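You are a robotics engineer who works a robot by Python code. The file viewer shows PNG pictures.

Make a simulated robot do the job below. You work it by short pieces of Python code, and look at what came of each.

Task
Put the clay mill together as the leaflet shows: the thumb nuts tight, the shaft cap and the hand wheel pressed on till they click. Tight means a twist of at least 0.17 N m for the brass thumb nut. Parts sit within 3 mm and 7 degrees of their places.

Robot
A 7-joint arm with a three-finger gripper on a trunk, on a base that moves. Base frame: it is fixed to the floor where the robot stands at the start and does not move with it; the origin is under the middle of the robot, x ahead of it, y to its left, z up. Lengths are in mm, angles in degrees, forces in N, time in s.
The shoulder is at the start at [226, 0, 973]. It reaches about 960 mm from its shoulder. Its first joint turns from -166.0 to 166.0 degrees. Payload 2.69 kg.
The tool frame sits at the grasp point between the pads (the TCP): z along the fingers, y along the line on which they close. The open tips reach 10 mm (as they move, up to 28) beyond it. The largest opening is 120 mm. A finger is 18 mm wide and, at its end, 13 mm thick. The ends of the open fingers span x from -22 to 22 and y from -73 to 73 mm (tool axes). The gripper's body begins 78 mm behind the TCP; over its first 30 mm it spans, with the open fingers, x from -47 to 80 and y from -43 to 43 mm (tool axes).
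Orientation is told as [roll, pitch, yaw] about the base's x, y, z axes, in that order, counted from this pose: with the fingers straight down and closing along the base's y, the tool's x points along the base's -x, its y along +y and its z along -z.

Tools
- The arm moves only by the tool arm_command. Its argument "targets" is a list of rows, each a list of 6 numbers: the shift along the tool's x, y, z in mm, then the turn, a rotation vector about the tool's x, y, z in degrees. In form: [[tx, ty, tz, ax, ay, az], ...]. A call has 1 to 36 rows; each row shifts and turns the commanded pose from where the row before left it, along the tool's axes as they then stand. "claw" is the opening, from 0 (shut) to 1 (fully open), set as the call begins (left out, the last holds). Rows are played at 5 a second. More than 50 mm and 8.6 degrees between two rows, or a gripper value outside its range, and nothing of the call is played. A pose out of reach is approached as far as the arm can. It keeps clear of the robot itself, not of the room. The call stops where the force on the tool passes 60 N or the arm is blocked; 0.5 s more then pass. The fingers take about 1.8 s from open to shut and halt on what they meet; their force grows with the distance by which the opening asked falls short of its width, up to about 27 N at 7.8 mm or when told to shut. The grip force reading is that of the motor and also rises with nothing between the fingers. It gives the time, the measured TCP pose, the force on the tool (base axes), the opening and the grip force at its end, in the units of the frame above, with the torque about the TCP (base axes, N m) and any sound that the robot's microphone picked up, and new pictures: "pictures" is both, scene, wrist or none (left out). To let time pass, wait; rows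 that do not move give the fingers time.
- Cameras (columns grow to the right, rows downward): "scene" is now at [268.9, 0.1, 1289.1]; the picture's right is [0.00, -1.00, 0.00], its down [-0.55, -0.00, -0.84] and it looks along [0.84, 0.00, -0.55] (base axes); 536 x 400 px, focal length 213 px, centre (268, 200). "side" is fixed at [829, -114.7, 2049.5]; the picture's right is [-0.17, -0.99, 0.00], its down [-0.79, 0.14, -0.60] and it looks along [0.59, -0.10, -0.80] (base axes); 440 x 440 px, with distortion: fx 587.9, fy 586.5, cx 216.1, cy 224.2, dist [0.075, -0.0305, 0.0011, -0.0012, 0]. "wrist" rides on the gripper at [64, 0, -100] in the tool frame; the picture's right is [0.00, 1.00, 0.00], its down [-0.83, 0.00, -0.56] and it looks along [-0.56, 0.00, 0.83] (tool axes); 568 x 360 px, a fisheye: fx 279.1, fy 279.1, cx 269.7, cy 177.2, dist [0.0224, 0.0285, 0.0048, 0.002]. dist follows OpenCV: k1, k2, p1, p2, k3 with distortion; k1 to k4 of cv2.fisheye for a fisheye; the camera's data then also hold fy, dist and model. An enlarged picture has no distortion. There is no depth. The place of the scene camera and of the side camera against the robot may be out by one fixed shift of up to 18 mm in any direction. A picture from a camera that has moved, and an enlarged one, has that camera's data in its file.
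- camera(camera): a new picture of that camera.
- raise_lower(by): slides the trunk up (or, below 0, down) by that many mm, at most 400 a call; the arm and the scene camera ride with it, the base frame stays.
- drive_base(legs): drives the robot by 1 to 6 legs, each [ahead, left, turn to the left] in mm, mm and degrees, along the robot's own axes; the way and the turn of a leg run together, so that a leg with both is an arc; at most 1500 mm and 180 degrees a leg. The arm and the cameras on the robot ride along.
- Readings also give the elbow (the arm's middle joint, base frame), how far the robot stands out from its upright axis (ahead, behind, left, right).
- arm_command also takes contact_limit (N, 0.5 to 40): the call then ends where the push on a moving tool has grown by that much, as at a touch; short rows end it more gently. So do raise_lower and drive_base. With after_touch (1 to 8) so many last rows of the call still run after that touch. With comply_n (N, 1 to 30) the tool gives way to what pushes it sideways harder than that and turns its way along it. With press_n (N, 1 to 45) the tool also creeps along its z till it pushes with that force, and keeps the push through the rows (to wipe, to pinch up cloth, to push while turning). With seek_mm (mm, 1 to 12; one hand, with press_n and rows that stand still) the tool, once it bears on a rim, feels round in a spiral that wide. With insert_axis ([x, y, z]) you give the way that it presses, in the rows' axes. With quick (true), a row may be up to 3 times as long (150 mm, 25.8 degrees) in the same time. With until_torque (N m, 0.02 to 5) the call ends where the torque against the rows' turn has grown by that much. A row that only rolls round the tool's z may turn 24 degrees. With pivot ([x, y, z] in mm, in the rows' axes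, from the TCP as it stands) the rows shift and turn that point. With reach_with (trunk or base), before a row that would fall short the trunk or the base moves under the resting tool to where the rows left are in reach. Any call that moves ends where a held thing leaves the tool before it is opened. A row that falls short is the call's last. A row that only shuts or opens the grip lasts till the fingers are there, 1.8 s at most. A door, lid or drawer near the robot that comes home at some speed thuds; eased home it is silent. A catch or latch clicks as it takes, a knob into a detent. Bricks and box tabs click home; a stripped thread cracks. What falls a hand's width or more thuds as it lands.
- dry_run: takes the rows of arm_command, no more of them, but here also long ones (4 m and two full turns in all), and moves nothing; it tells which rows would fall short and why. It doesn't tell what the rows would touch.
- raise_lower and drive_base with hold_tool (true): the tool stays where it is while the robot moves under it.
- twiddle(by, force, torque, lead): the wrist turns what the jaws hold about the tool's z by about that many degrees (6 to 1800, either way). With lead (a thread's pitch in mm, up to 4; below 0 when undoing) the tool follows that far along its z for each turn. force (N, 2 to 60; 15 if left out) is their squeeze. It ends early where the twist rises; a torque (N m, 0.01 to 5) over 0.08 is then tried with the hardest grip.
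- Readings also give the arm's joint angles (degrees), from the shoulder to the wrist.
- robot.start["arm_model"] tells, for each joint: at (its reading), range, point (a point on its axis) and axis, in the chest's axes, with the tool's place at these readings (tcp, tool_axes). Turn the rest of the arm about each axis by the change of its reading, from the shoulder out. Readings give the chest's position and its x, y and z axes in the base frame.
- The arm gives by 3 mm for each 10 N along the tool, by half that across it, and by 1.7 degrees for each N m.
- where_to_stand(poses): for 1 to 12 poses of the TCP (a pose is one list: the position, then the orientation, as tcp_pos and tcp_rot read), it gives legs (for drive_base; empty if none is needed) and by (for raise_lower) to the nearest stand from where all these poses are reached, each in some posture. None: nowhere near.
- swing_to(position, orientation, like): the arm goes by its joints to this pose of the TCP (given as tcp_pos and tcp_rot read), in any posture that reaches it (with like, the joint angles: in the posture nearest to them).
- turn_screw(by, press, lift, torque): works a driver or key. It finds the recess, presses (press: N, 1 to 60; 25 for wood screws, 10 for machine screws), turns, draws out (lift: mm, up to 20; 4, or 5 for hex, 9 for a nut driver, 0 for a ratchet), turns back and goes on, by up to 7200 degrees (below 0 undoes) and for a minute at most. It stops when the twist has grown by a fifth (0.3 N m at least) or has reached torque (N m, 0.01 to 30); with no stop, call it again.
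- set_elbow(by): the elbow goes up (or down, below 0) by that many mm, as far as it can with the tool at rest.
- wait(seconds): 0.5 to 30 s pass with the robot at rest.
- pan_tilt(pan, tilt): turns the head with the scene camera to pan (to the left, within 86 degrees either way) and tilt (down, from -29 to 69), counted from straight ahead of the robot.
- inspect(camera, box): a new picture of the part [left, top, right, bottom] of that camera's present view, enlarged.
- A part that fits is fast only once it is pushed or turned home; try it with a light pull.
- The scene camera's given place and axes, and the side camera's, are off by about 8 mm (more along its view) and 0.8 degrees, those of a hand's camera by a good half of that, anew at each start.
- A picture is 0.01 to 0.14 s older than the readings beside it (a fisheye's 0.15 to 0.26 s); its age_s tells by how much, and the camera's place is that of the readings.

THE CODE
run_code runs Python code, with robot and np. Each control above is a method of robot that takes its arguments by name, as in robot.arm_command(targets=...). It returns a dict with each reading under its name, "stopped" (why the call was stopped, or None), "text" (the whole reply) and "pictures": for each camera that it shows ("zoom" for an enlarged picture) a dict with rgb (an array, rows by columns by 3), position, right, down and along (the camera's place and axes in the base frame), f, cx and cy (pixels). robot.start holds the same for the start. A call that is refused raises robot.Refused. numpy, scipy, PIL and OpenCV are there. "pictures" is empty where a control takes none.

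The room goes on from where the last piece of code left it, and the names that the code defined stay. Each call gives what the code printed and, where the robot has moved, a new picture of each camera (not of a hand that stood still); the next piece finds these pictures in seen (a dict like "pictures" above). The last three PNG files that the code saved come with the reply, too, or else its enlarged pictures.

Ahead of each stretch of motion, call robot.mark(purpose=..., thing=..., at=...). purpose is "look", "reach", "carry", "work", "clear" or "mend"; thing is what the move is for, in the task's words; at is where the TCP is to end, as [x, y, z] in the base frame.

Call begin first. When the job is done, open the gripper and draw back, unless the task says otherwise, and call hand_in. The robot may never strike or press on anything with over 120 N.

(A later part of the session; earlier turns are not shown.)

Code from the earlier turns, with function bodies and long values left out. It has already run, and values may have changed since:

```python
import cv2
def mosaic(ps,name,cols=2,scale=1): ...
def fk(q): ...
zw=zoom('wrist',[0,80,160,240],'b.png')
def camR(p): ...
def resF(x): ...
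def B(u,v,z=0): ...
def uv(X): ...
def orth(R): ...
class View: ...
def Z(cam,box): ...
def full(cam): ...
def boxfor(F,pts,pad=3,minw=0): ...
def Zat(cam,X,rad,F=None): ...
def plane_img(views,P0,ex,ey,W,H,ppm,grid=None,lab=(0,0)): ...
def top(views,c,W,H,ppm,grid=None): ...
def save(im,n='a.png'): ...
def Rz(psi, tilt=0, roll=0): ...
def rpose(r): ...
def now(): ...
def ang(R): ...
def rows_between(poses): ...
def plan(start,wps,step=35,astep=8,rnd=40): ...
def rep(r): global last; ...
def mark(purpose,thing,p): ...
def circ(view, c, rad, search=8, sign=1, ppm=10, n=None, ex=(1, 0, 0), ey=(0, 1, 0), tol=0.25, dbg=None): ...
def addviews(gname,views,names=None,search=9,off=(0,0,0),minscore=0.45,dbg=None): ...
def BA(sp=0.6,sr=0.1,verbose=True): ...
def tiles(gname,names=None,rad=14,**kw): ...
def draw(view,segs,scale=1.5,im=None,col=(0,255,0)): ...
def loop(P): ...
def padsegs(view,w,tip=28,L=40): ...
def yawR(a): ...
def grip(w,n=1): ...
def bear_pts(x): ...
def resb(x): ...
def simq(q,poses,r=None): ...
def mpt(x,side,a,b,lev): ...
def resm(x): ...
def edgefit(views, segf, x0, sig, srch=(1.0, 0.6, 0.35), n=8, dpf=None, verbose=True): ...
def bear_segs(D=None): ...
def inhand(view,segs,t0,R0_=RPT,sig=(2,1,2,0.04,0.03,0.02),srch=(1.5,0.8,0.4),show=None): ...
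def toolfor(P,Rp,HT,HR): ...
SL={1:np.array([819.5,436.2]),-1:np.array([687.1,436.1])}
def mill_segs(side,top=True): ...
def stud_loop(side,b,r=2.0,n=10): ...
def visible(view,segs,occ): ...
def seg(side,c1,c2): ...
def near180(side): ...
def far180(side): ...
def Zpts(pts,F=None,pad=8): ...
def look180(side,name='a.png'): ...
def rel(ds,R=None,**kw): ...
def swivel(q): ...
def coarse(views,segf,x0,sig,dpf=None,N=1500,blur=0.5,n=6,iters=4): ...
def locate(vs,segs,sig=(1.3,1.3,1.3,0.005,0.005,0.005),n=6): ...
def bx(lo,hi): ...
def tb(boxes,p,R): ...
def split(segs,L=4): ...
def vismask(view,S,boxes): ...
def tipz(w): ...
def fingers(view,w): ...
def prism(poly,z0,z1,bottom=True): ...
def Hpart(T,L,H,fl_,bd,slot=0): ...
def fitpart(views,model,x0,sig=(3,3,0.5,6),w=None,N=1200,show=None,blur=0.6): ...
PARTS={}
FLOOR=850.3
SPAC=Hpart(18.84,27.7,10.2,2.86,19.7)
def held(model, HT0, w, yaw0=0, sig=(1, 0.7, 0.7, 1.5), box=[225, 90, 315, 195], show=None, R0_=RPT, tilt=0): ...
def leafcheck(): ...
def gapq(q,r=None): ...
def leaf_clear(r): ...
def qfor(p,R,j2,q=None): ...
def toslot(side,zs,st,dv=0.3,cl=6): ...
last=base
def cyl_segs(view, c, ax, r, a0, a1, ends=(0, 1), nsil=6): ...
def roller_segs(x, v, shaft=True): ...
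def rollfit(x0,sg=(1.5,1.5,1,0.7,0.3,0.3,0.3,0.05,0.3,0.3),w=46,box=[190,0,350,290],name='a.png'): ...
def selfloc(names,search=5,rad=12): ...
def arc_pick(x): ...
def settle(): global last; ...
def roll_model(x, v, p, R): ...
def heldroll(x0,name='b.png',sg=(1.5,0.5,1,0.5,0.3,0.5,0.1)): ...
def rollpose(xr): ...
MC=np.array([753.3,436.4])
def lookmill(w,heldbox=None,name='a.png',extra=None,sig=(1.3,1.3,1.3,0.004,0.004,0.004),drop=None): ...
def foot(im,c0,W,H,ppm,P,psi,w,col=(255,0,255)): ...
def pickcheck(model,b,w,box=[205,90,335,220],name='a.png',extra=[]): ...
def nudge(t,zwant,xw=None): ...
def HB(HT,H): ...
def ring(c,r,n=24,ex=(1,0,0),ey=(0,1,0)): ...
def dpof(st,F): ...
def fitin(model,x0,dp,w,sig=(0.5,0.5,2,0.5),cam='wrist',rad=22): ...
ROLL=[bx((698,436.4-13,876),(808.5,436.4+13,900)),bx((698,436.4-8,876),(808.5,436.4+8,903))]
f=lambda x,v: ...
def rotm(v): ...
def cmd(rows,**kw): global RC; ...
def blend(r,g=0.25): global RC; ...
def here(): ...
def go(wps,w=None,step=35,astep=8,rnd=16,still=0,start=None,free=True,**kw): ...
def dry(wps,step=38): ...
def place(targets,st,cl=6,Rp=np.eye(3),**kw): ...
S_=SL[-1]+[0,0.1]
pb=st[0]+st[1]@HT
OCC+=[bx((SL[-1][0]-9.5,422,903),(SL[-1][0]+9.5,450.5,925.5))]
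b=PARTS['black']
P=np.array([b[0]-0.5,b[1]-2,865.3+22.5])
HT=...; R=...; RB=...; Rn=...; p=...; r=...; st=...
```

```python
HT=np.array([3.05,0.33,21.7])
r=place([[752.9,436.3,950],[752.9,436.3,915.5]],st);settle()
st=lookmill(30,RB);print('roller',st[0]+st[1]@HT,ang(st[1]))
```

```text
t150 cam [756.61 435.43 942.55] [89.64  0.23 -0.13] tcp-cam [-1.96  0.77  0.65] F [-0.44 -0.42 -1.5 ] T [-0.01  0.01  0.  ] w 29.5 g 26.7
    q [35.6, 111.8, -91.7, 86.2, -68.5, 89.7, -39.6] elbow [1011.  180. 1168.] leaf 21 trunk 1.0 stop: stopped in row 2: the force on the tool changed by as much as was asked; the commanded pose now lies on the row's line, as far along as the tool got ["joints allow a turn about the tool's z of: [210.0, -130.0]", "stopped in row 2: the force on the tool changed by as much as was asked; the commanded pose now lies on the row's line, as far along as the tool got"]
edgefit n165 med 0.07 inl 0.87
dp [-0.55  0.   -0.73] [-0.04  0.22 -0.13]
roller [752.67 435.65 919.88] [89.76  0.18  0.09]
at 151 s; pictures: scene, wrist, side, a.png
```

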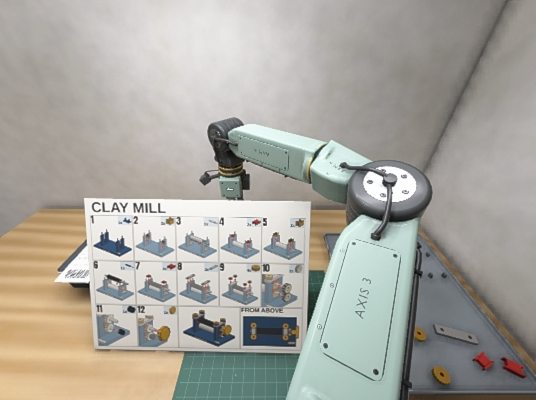

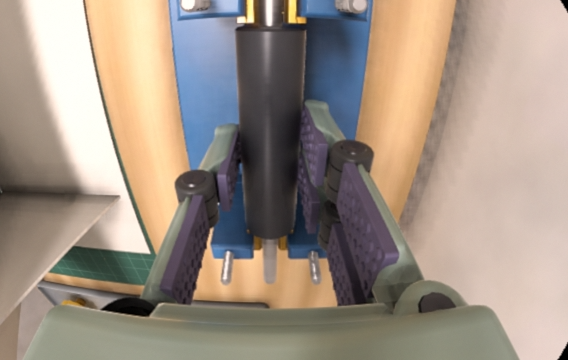

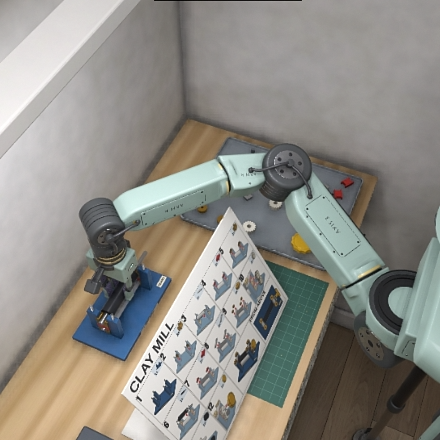

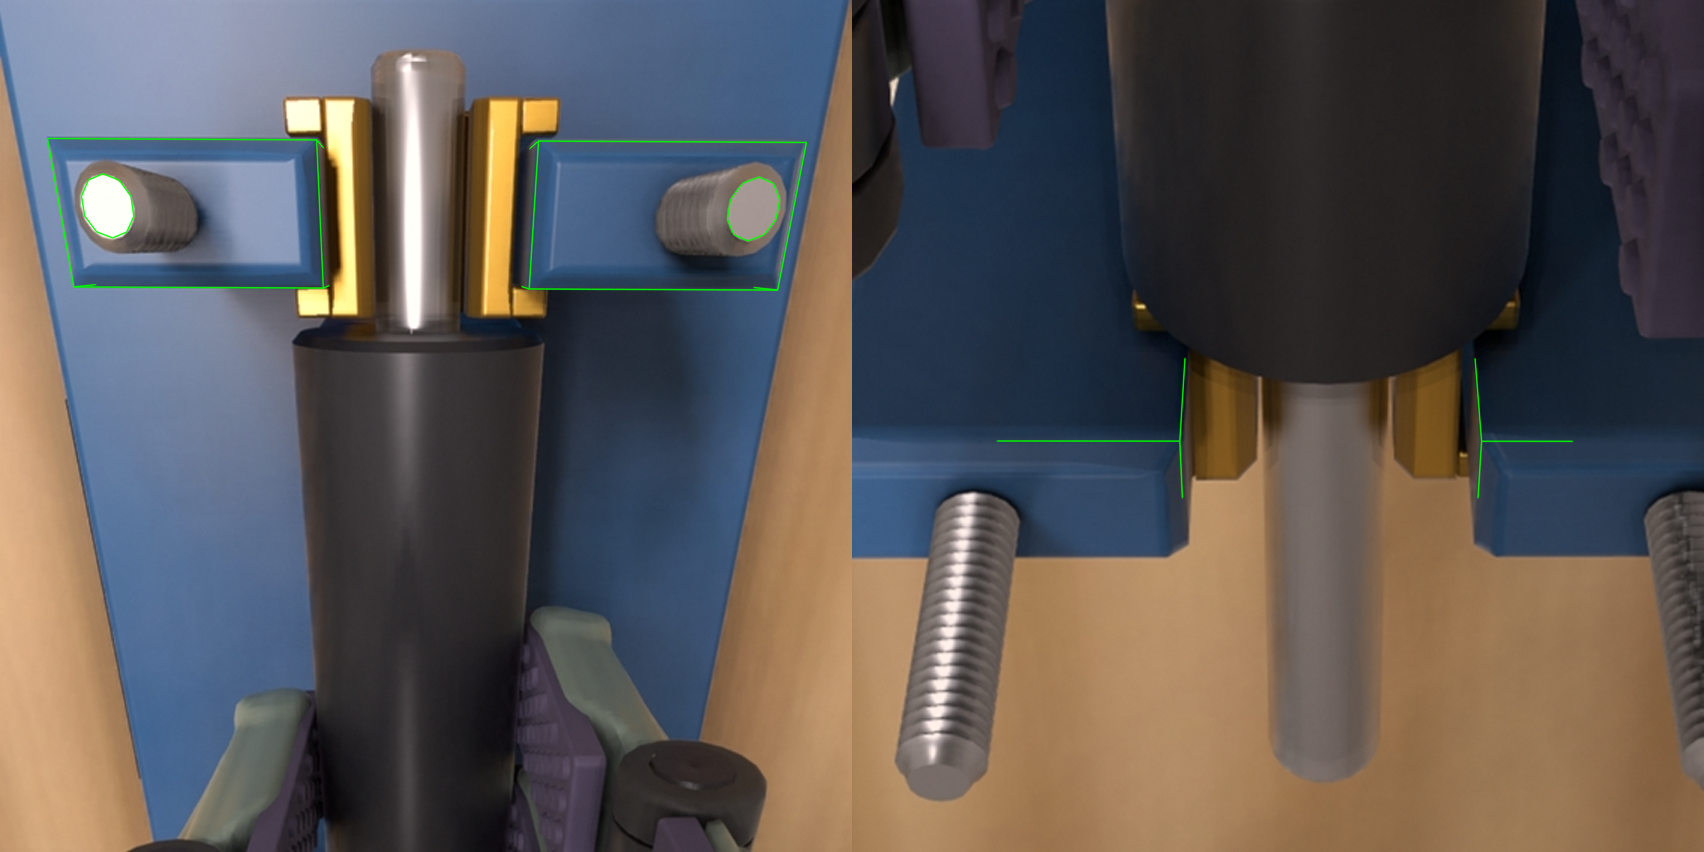

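```python
OCC+=[bx((698,436.4-13,908),(808.5,436.4+13,931)),bx((672,431,914),(873,441.5,924))]
vz=View(zw,'wrist');print('wall foot',[vz.onz(*q,0).round(0) for q in [(10,215),(215,340),(540,462)]])
mark('clear','black roller',[756,436,1003])
grip(42)
b=PARTS['r3'];R=Rz(180-b[3]);P=np.array([b[0],b[1],FLOOR+34.3])-4*R[:,0]
p,Rn=here()
go([(p+[0,0,62],Rn),([860,430,1006],Rz(105))],step=38)
wp=[([1060,330,995],Rz(165)),(P+[-15,15,65],Rz(238)),(P+[0,0,45],R),(P+[0,0,17],R)]
if dry(wp+[(P,R)]):
    mark('reach','red spacer',P)
    go(wp,w=27,step=38);settle()
    dz=Zat('side',[753,436,915],90)
    t=pickcheck(SPAC,b,27,extra=[dz.rgb],box=[205,50,335,180]);leafcheck()
```

```text
wall foot [array([ 1384., -1318.,     0.]), array([1531., -893.,    0.]), array([1505.,   -5.,    0.])]
t152 cam [756.61 435.45 942.95] [89.63  0.23 -0.13] tcp-cam [-1.96  0.76  0.65] F [0.19 0.25 0.3 ] T [ 0.01 -0.02 -0.01] w 42.0 g 0.1
    q [35.6, 111.8, -91.7, 86.2, -68.5, 89.8, -39.6] elbow [1011.  180. 1168.] leaf 21 trunk 1.0 stop: None ['mean force: [0.01, -0.09, -0.96]', "joints allow a turn about the tool's z of: [210.0, -130.0]"]
t153 cam [ 858.57  432.08 1005.72] [104.7    0.12   0.22] tcp-cam [ 0.44 -0.14  1.58] F [-0.19  0.11  0.9 ] T [-0.02 -0.02  0.01] w 42.0 g 0.1
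    q [46.8, 113.7, -84.7, 83.5, -66.7, 97.2, -35.4] elbow [1059.  137. 1180.] leaf 77 trunk 1.0 stop: None ["joints allow a turn about the tool's z of: [210.0, -140.0]"]
    aim error [-0.76  1.81 -0.04] cmd [104.97   0.02   0.06]
every row is in reach
t158 cam [1262.12   90.79  903.71] [245.7   -0.05   0.19] tcp-cam [-1.07 -0.98  0.99] F [0.31 0.44 0.9 ] T [ 0.02  0.02 -0.04] w 27.1 g 0.0
    q [120.1, 101.0, -82.1, 109.5, -76.9, 93.7, 56.8] elbow [1171. -259. 1109.] leaf 243 trunk 1.0 stop: None ["joints allow a turn about the tool's z of: [0.0, -230.0]"]
    aim error [-0.32 -2.19  2.06] cmd [245.92  -0.02   0.05]
edgefit n138 med 0.05 inl 0.86
[1265.15   94.89  852.6   -65.94]
part in tool [ 5.87 -3.58 52.66] yaw err 0.29542113255749314
leaflet shift px [-0.  0.]
at 158 s; pictures: scene, wrist, side, a.png
```

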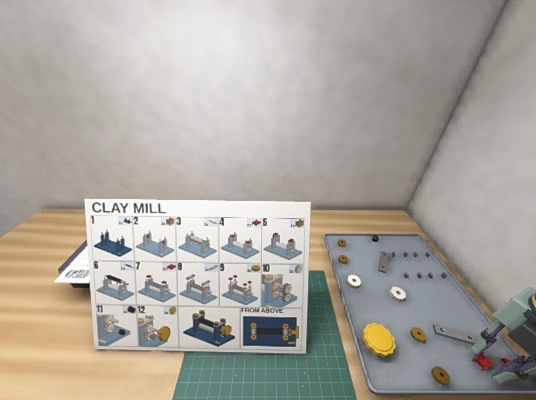

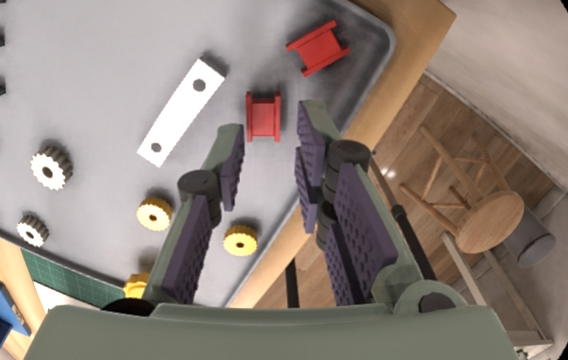

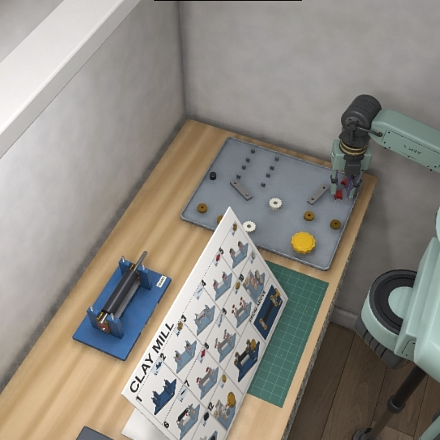

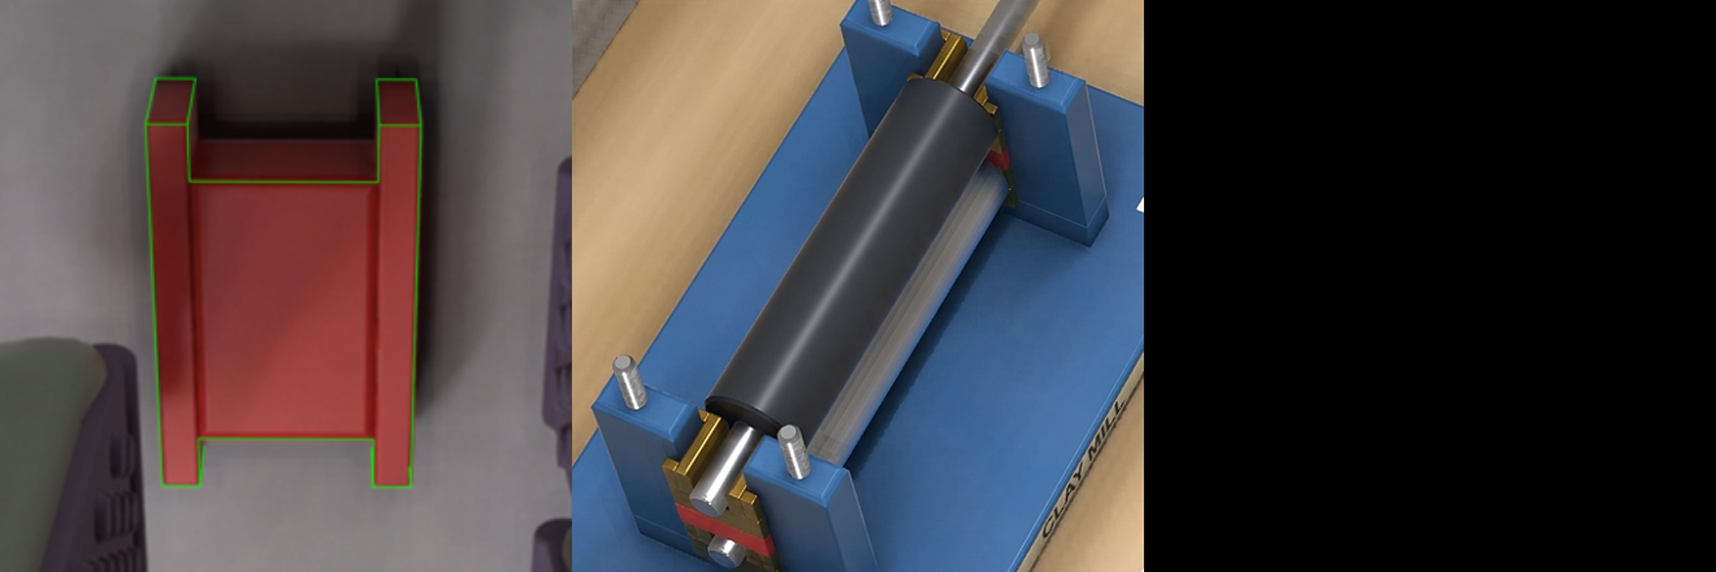

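```python
r=cmd([[2.2,-3.7,5,0,0,0],[0,0,13.7,0,0,0]],contact_limit=4);rep(r)
if not r['stopped']:
    grip(13);settle();sh=[]
    HT,HR=held(SPAC,[3.7,0.3,34],19,show=sh)
    p,Rn=here();pt,R=toolfor([*(SL[1]+[0,0.0]),944],np.eye(3),HT,HR)
    mark('carry','red spacer',pt)
    go([(p+[0,0,55],Rn),([1100,290,995],Rz(215)),([930,432,1006],Rz(186)),(pt+[0,0,28],R),(pt,R)],step=38);settle()
    HT2,HR=held(SPAC,HT,19,show=sh);HT=(HT+HT2)/2;st=lookmill(19,HB(HT,10));print('spacer',st[0]+st[1]@HT,ang(st[1]))
    mosaic(sh,'b.png')
```

```text
t160 cam [1262.67   94.65  884.65] [245.69  -0.01   0.14] tcp-cam [-1.12  0.18  0.85] F [-0.36 -0.36 -0.3 ] T [-0.02  0.01 -0.02] w 27.1 g 0.0
    q [119.3, 99.8, -84.1, 109.7, -78.8, 92.3, 57.2] elbow [1172. -254. 1098.] leaf 243 trunk 1.0 stop: None ["joints allow a turn about the tool's z of: [110.0, -230.0]"]
t161 cam [1262.65   94.65  884.46] [245.69  -0.01   0.15] tcp-cam [-1.05  0.1   0.84] F [-1.39  0.64  0.  ] T [ 0.01 -0.01 -0.02] w 19.1 g 16.5
    q [119.3, 99.7, -84.1, 109.7, -78.8, 92.3, 57.2] elbow [1172. -254. 1098.] leaf 243 trunk 1.0 stop: None ['mean force: [0.1, -0.06, -0.16]', "joints allow a turn about the tool's z of: [110.0, -230.0]"]
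edgefit n99 med 0.06 inl 0.96
held [ 2.85  0.26 33.23] [ 0.17  0.01 -0.01]
t165 cam [819.63 437.5  974.3 ] [179.66  -0.27  -0.29] tcp-cam [-1.1  -1.05  1.8 ] F [ 0.64 -0.42  0.1 ] T [ 0.01 -0.    0.  ] w 19.1 g 15.5
    q [42.0, 109.0, -84.5, 84.9, -71.5, 97.2, 45.1] elbow [1047.  163. 1158.] leaf 43 trunk 1.0 stop: None ["joints allow a turn about the tool's z of: [130.0, -220.0]"]
    aim error [ 0.28  3.44 -2.58] cmd [179.83  -0.05  -0.08]
edgefit n110 med 0.07 inl 0.98
held [ 3.38  0.3  32.42] [ 0.19 -0.    0.  ]
edgefit n313 med 0.08 inl 0.90
dp [ 0.32 -0.66 -0.28] [ 0.09 -0.05 -0.18]
spacer [820.43 440.06 941.45] [179.83  -0.14  -0.33]
at 166 s; pictures: scene, wrist, side, a.png, b.png
```

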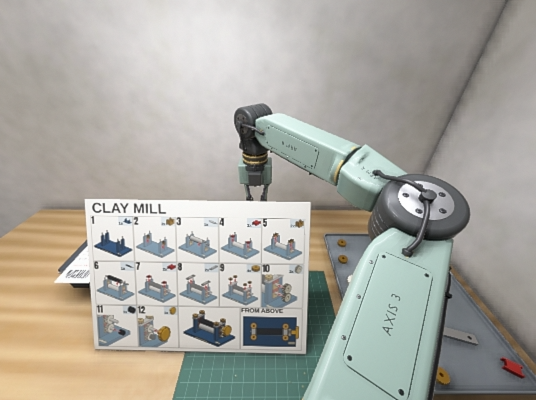

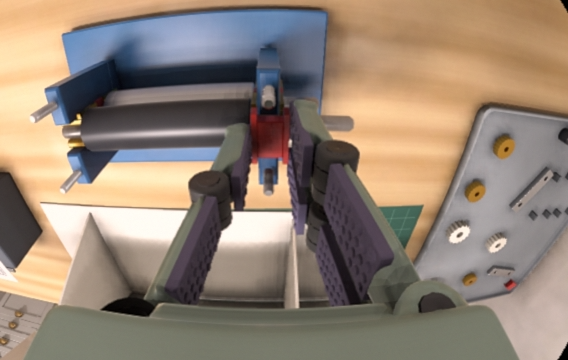

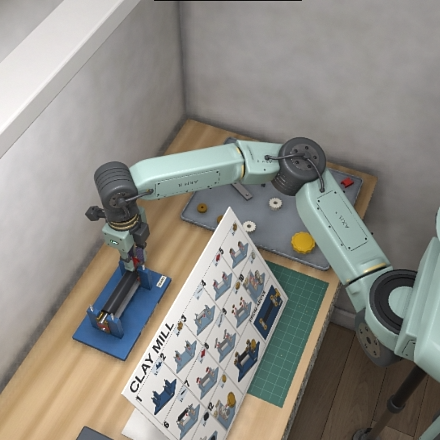

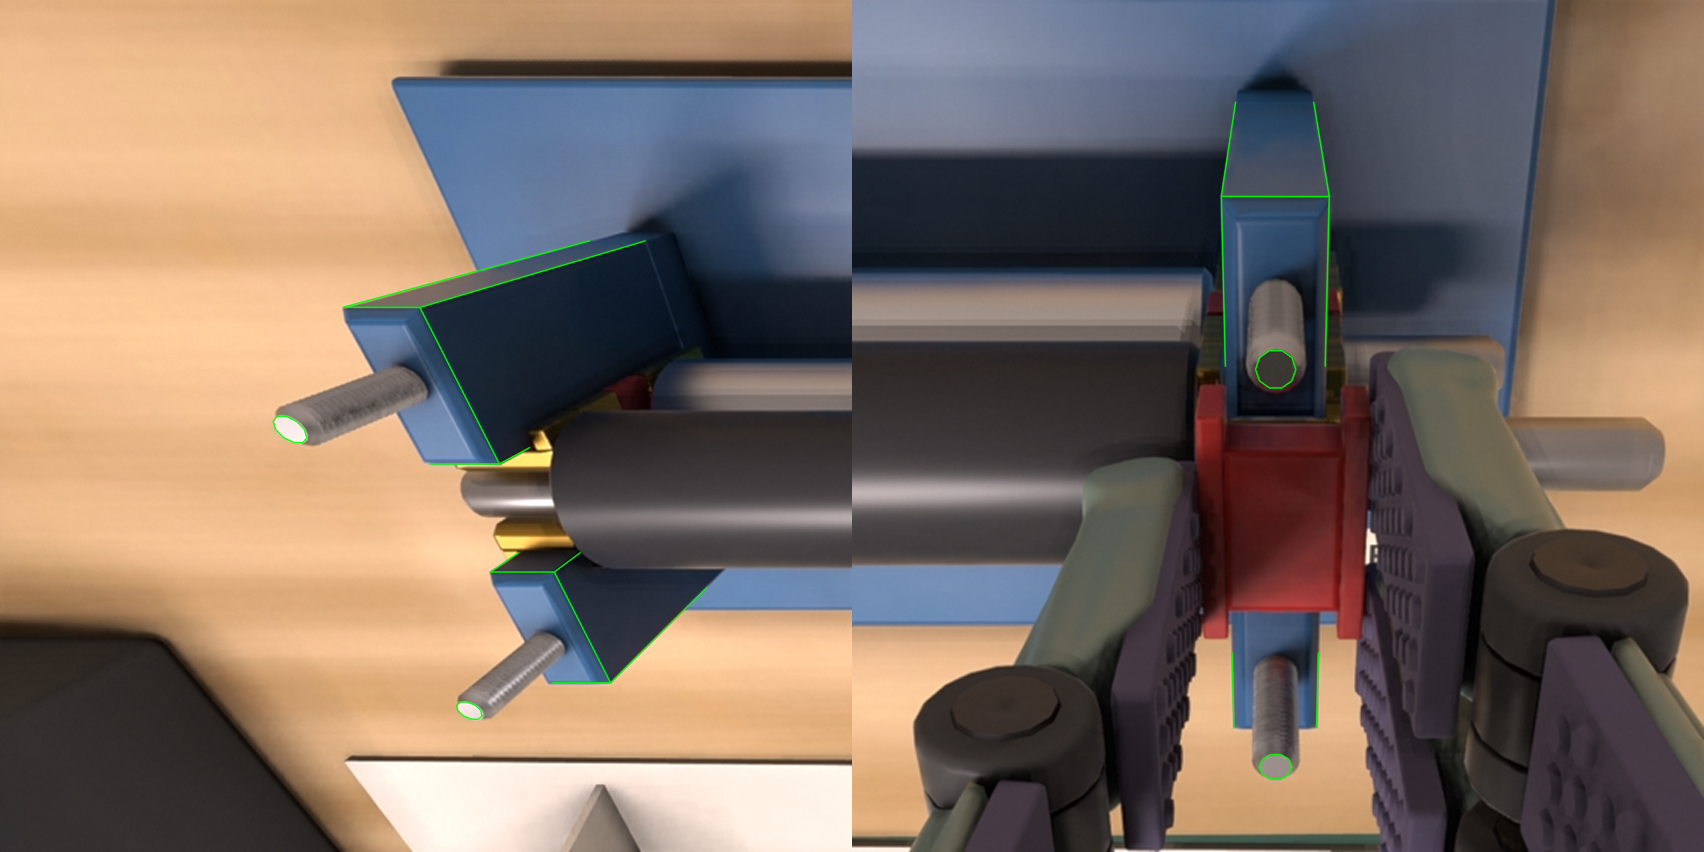

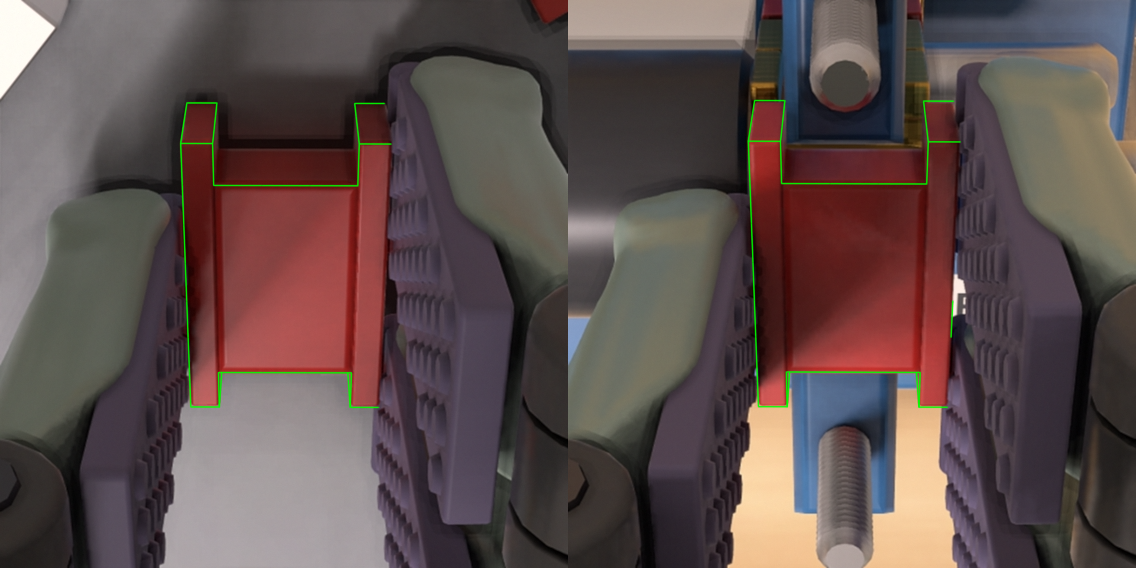

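```python
S_=SL[1]+[-0.2,0.0]
r=place([[*S_,939.5],[*S_,930.5]],st,cl=3);settle()
st=lookmill(19,HB(HT,10));print('spacer',st[0]+st[1]@HT,ang(st[1]))
```

```text
t167 cam [819.41 431.92 965.81] [179.68  -0.19   0.08] tcp-cam [-0.58  0.29  0.69] F [0.53 0.83 0.6 ] T [-0.01 -0.01  0.  ] w 19.1 g 15.9
    q [42.9, 108.3, -84.6, 86.7, -71.7, 96.1, 45.9] elbow [1051.  161. 1154.] leaf 41 trunk 0.0 stop: stopped in row 2: the force on the tool changed by as much as was asked; the commanded pose now lies on the row's line, as far along as the tool got ["joints allow a turn about the tool's z of: [130.0, -220.0]", "stopped in row 2: the force on the tool changed by as much as was asked; the commanded pose now lies on the row's line, as far along as the tool got"]
edgefit n316 med 0.08 inl 0.88
dp [-0.21  1.   -1.02] [ 0.03  0.09 -0.17]
spacer [819.05 436.   931.93] [179.84  -0.16   0.17]
at 168 s; pictures: scene, wrist, side, a.png
```

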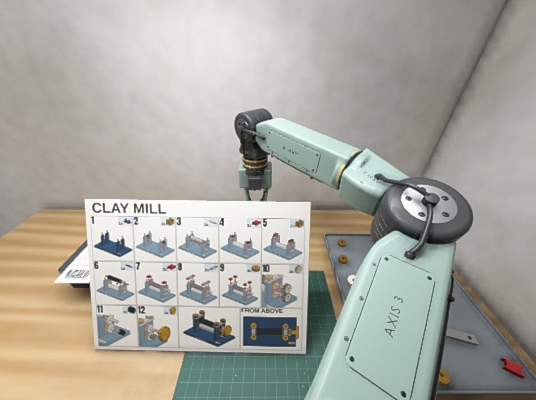

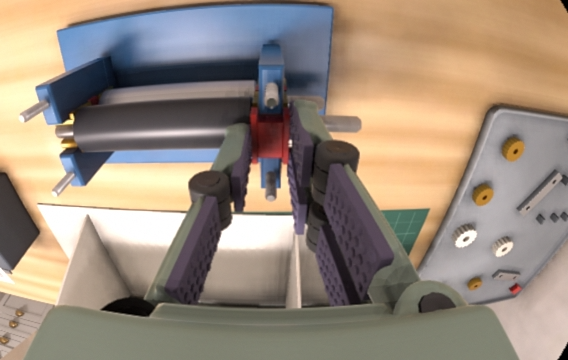

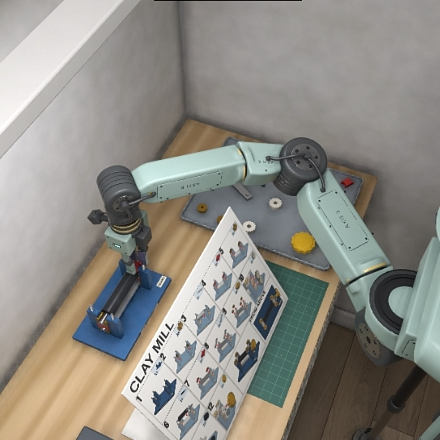

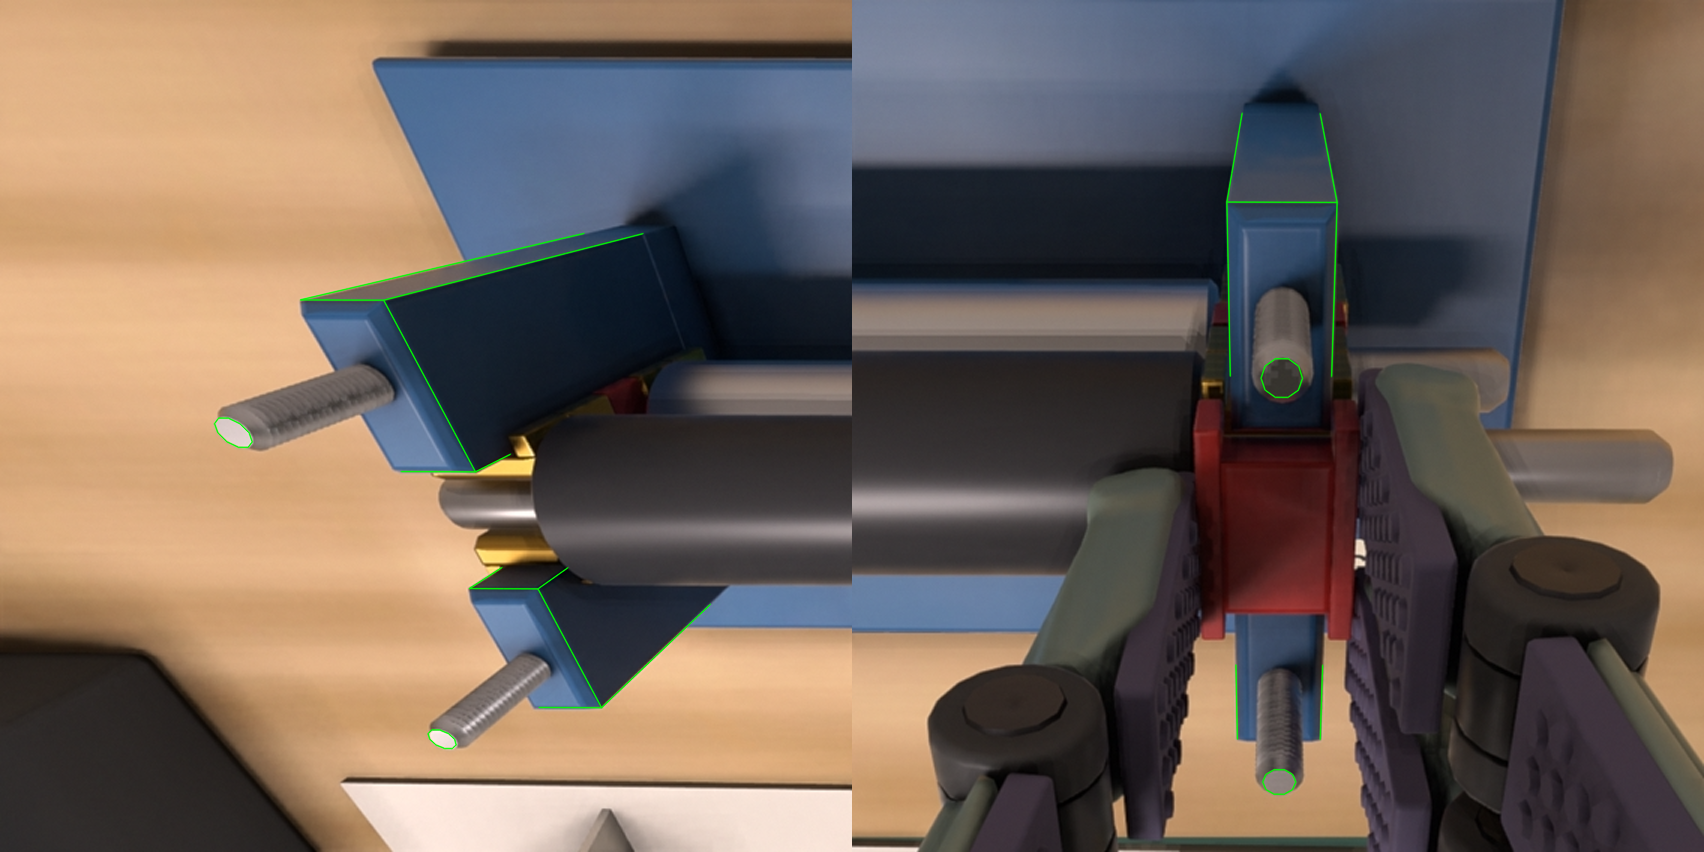

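```python
mark('clear','red spacer',[819,432,1000])
grip(26);settle()
st=lookmill(26,None,name='b.png');F=full('wrist');dp=dpof(st,F);sh=[]
ROLL+=[bx((698,436.4-13,908),(808.5,436.4+13,931))]
S,Bx=SPAC
x=fitin(SPAC,[819.3,436.2,925.5,0],dp,26,sig=(0.6,0.6,2,1))
mosaic(sh,'a.png',1)
```

```text
t168 cam [819.48 431.85 966.1 ] [179.68  -0.18   0.07] tcp-cam [-0.65  0.36  0.7 ] F [0.33 0.22 0.8 ] T [-0.01  0.    0.01] w 25.6 g 0.0
    q [42.9, 108.3, -84.6, 86.7, -71.7, 96.2, 45.8] elbow [1053.  163. 1153.] leaf 41 trunk 0.0 stop: None ['mean force: [0.07, 0.23, 0.33]', "joints allow a turn about the tool's z of: [130.0, -220.0]"]
edgefit n353 med 0.09 inl 0.89
dp [-0.16  1.02 -0.97] [ 0.04  0.09 -0.16]
edgefit n137 med 0.06 inl 0.93
[819.48 436.79 925.61  -0.14]
at 169 s; pictures: scene, wrist, side, b.png, a.png
```

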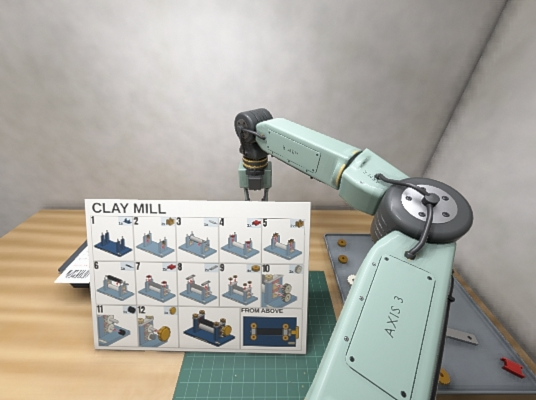

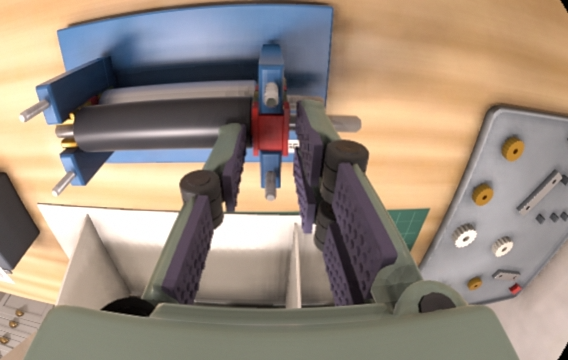

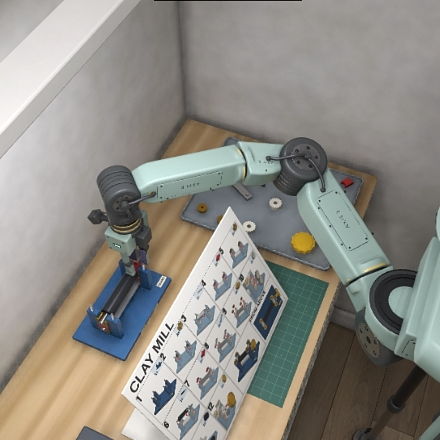

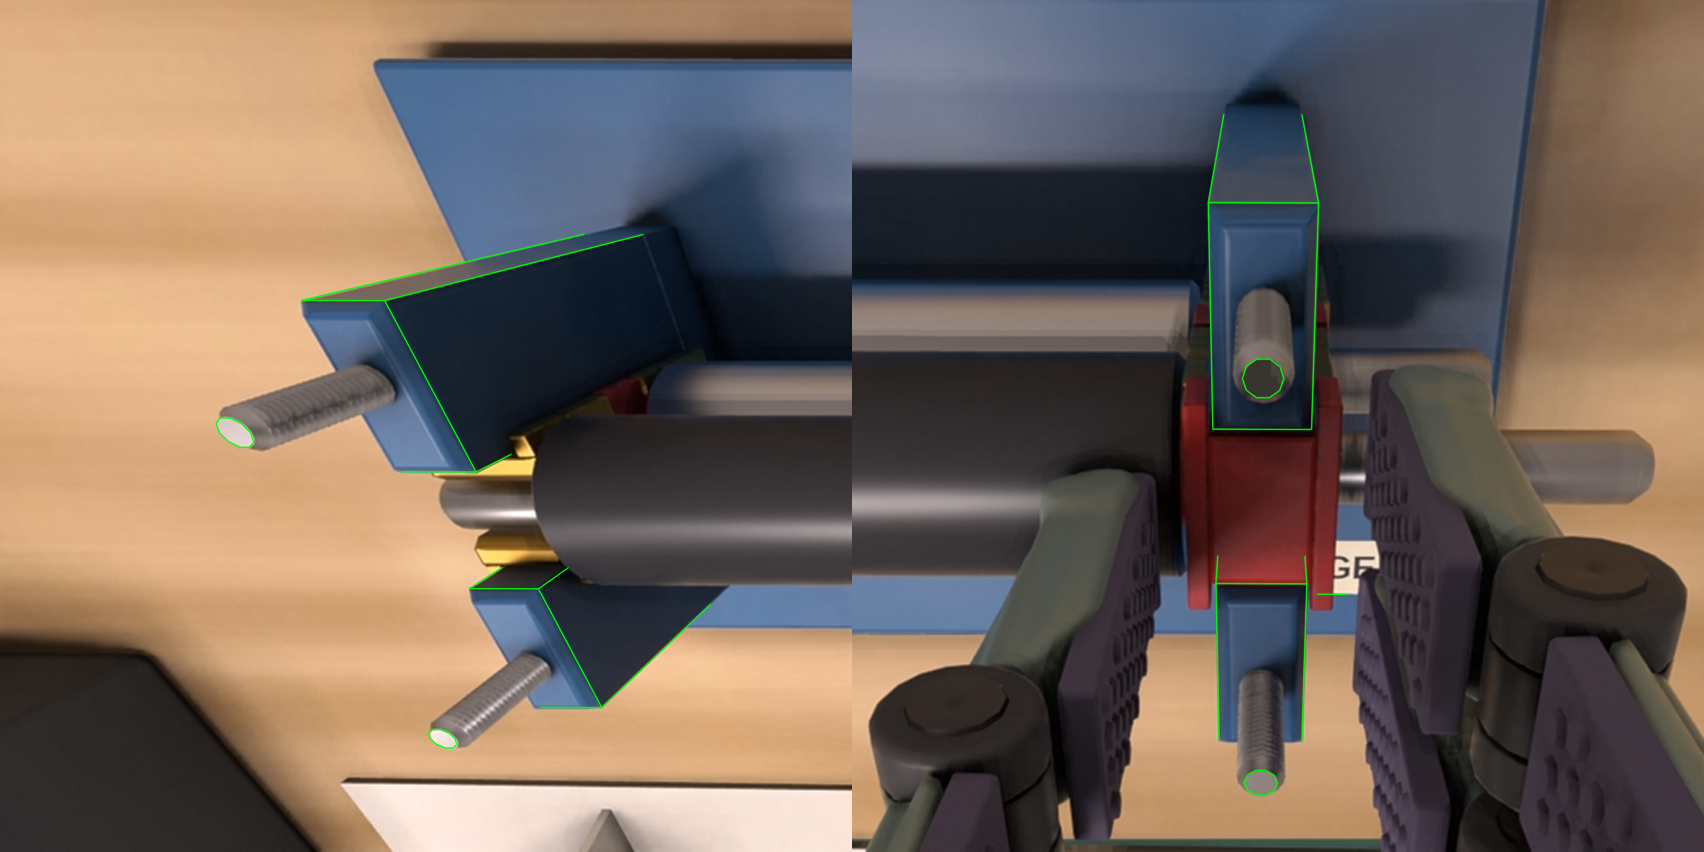

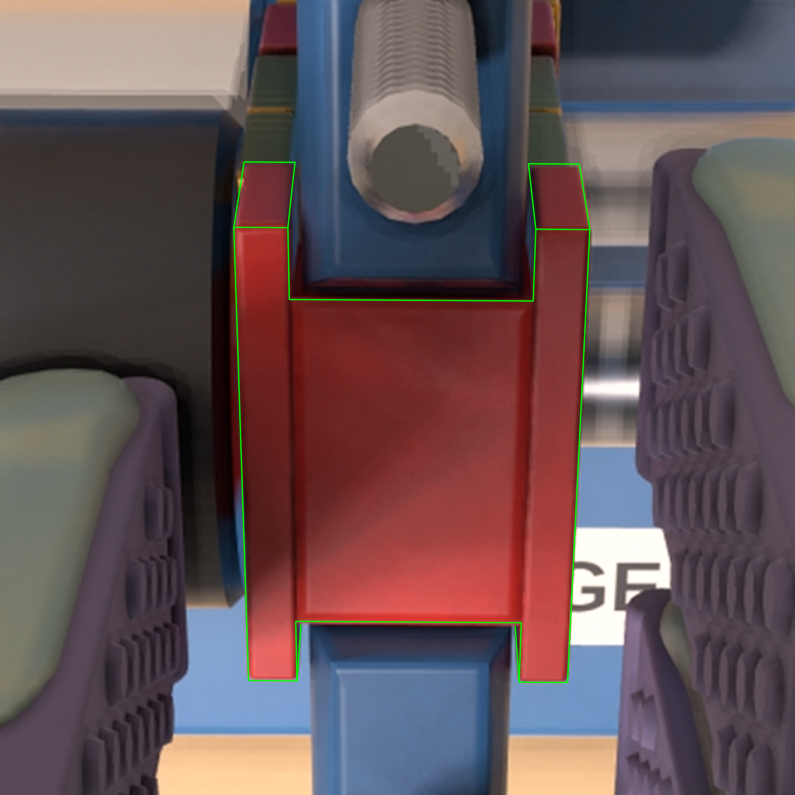

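```python
OCC+=[bx((SL[1][0]-9.5,422,925),(SL[1][0]+9.5,450.5,935.5))]
b=PARTS['r4'];R=Rz(360-b[3]);P=np.array([b[0],b[1],FLOOR+34.3])-6*R[:,0]
p,Rn=here()
wp=[(p+[0,0,38],Rn),([960,400,1005],Rz(205)),([1180,220,985],Rz(262)),(P+[0,0,48],R),(P+[0,0,19],R)]
if dry(wp+[(P,R)]):
    mark('reach','red spacer',P)
    go(wp,step=38,rnd=12);settle()
    t=pickcheck(SPAC,b,26,box=[205,50,335,180])
    v=Z('wrist',[170,20,370,220]);stt=v.tool();off=stt[0]+stt[1]@t
    im=top(v,[off[0],off[1],off[2]+7],90,90,8,10);foot(im,[off[0],off[1]],90,90,8,off-6*R[:,0],360-b[3],26);save(im,'b.png')
```

```text
every row is in reach
t173 cam [1306.6    86.86  905.62] [303.16   0.18  -0.2 ] tcp-cam [-0.35 -0.71  0.88] F [ 0.39 -0.22 -0.2 ] T [0.02 0.   0.01] w 25.8 g 0.0
    q [118.8, 108.4, -89.4, 101.2, -72.1, 86.9, 105.7] elbow [1162. -244. 1150.] leaf 243 trunk 0.0 stop: None ["joints allow a turn about the tool's z of: [30.0, -280.0]"]
    aim error [-1.84 -1.39  1.91] cmd [303.24   0.03  -0.06]
edgefit n141 med 0.09 inl 0.84
[1312.76   85.72  850.81   56.96]
part in tool [ 6.14 -2.03 55.43] yaw err -0.1691559230842472
at 173 s; pictures: scene, wrist, side, a.png, b.png
```

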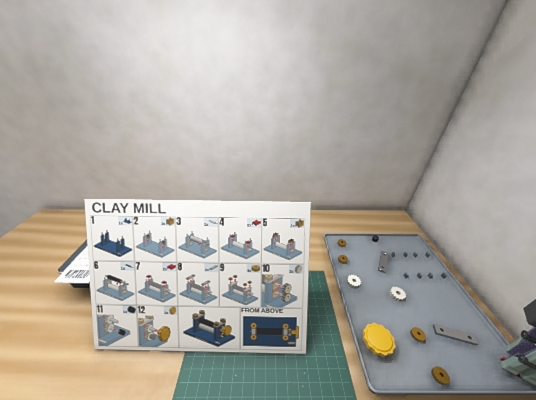

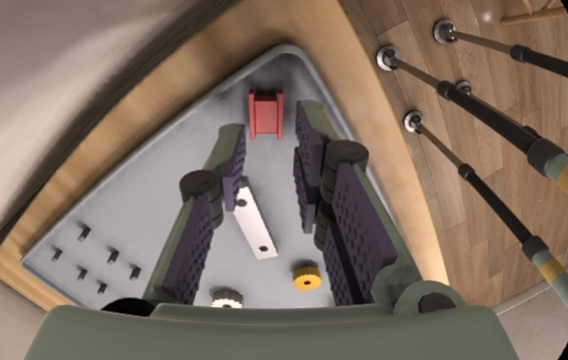

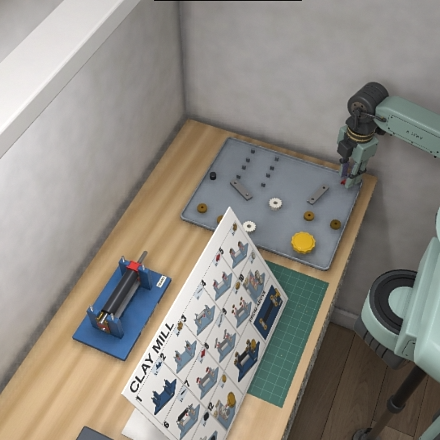

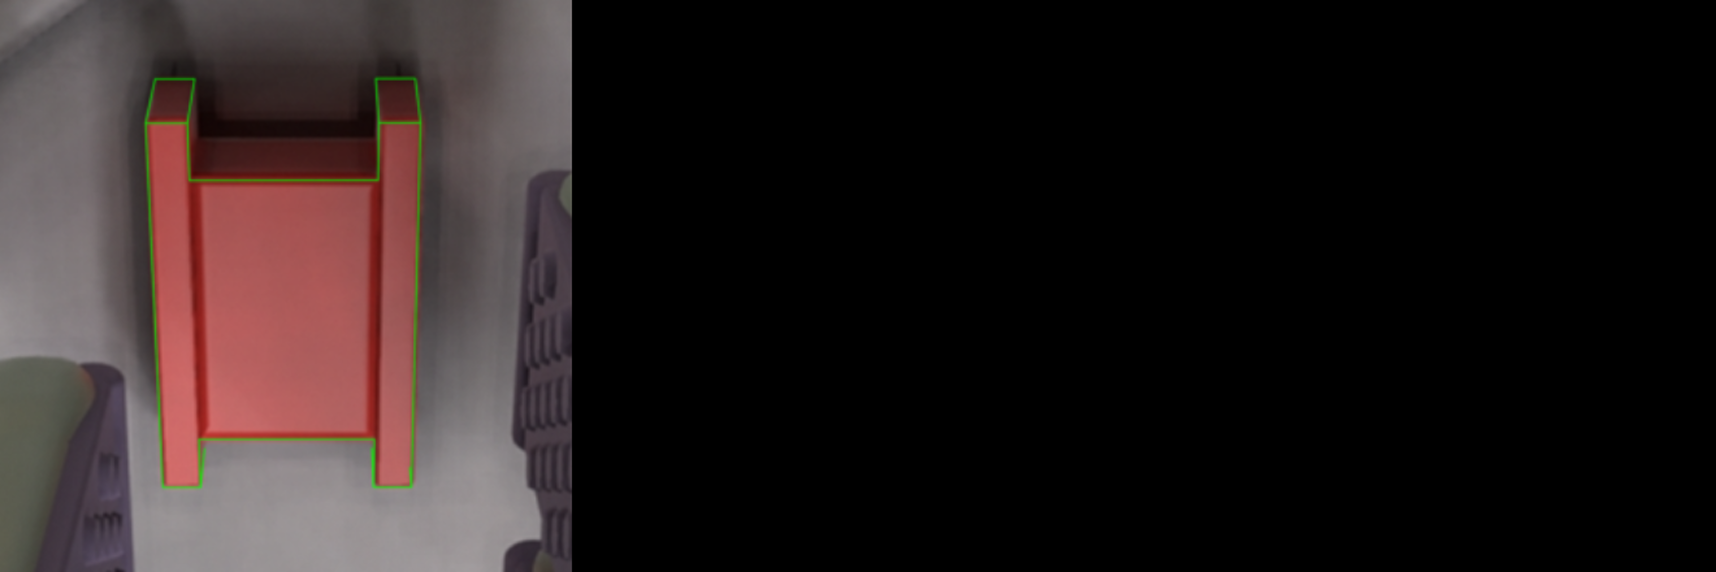

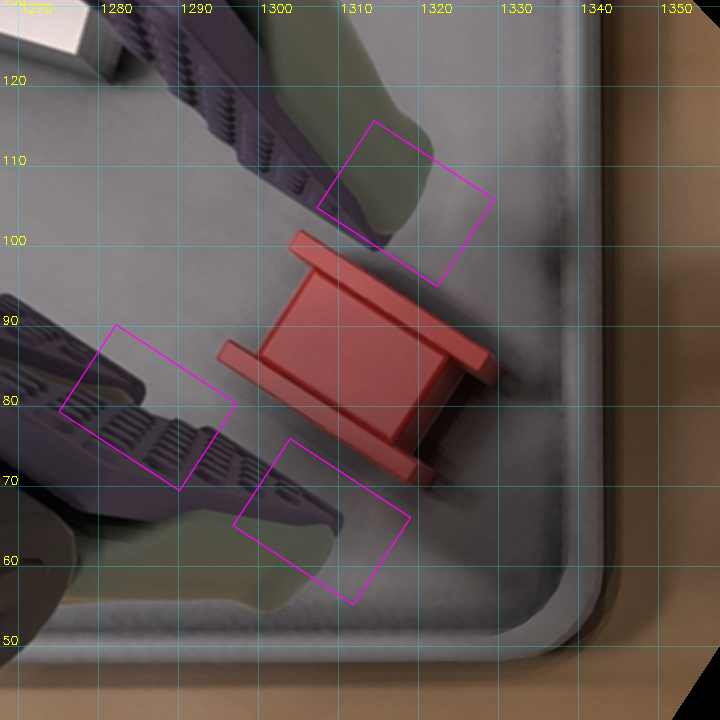

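```python
r=cmd([[0.8,-2.3,6,0,0,0],[0,0,14.8,0,0,0]],contact_limit=4);rep(r)
if not r['stopped']:
    grip(13);settle();sh=[]
    HT,HR=held(SPAC,[5.2,0.3,34.5],19,show=sh)
    p,Rn=here();pt,R=toolfor([*(SL[-1]+[0,0.1]),948],np.eye(3),HT,HR)
    mark('carry','red spacer',pt)
    go([(p+[0,0,55],Rn),([1160,250,990],Rz(225)),([980,410,1010],Rz(180)),([810,431,1012],Rz(180))],step=38)
    mosaic(sh,'b.png',1)
```

```text
t174 cam [1309.6    87.83  903.18] [303.22   0.02  -0.36] tcp-cam [-2.48  0.46  2.82] F [-2.69  0.61  0.  ] T [-0.06 -0.26 -0.06] w 25.8 g 0.0
    q [118.6, 108.3, -89.7, 101.1, -72.3, 86.7, 105.9] elbow [1163. -244. 1148.] leaf 242 trunk 0.0 stop: stopped in row 2: the force on the tool changed by as much as was asked; the commanded pose now lies on the row's line, as far along as the tool got ["joints allow a turn about the tool's z of: [30.0, -280.0]", "stopped in row 2: the force on the tool changed by as much as was asked; the commanded pose now lies on the row's line, as far along as the tool got"]
at 174 s; pictures: scene, wrist, side
```

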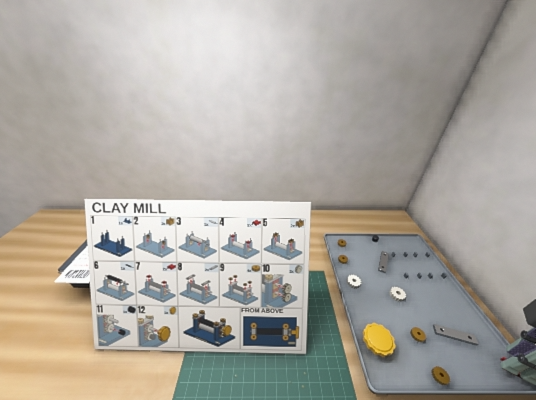

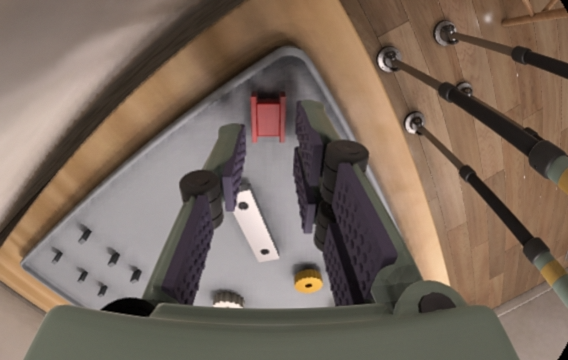

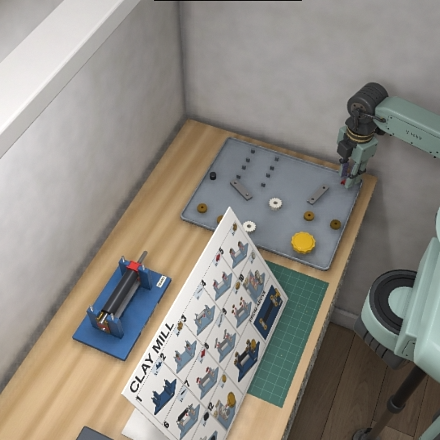

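```python
mark('mend','red spacer',P+[0,0,17])
r=cmd([[-2.2,0,0,0,4,0]]);rep(r);settle()
t=pickcheck(SPAC,b,26,box=[205,50,335,180]);print(last['contact_force'],last['wrist_torque'])
```

```text
t175 cam [1308.41   90.05  906.02] [302.77  -2.01  -3.29] tcp-cam [-1.24 -0.04  0.28] F [ 0.3  -0.28  0.  ] T [ 0.01  0.01 -0.02] w 25.8 g 0.0
    q [117.7, 110.0, -90.4, 102.6, -74.5, 86.4, 107.6] elbow [1164. -238. 1154.] leaf 242 trunk 0.0 stop: None ["joints allow a turn about the tool's z of: [10.0, -280.0]"]
edgefit n140 med 0.08 inl 0.84
[1313.2    85.79  851.52   56.97]
part in tool [ 2.75  1.03 54.58] yaw err 0.2686639222219753
[-0.2, -0.6, -0.2] [0.0, -0.03, 0.0]
at 175 s; pictures: scene, wrist, side, a.png
```

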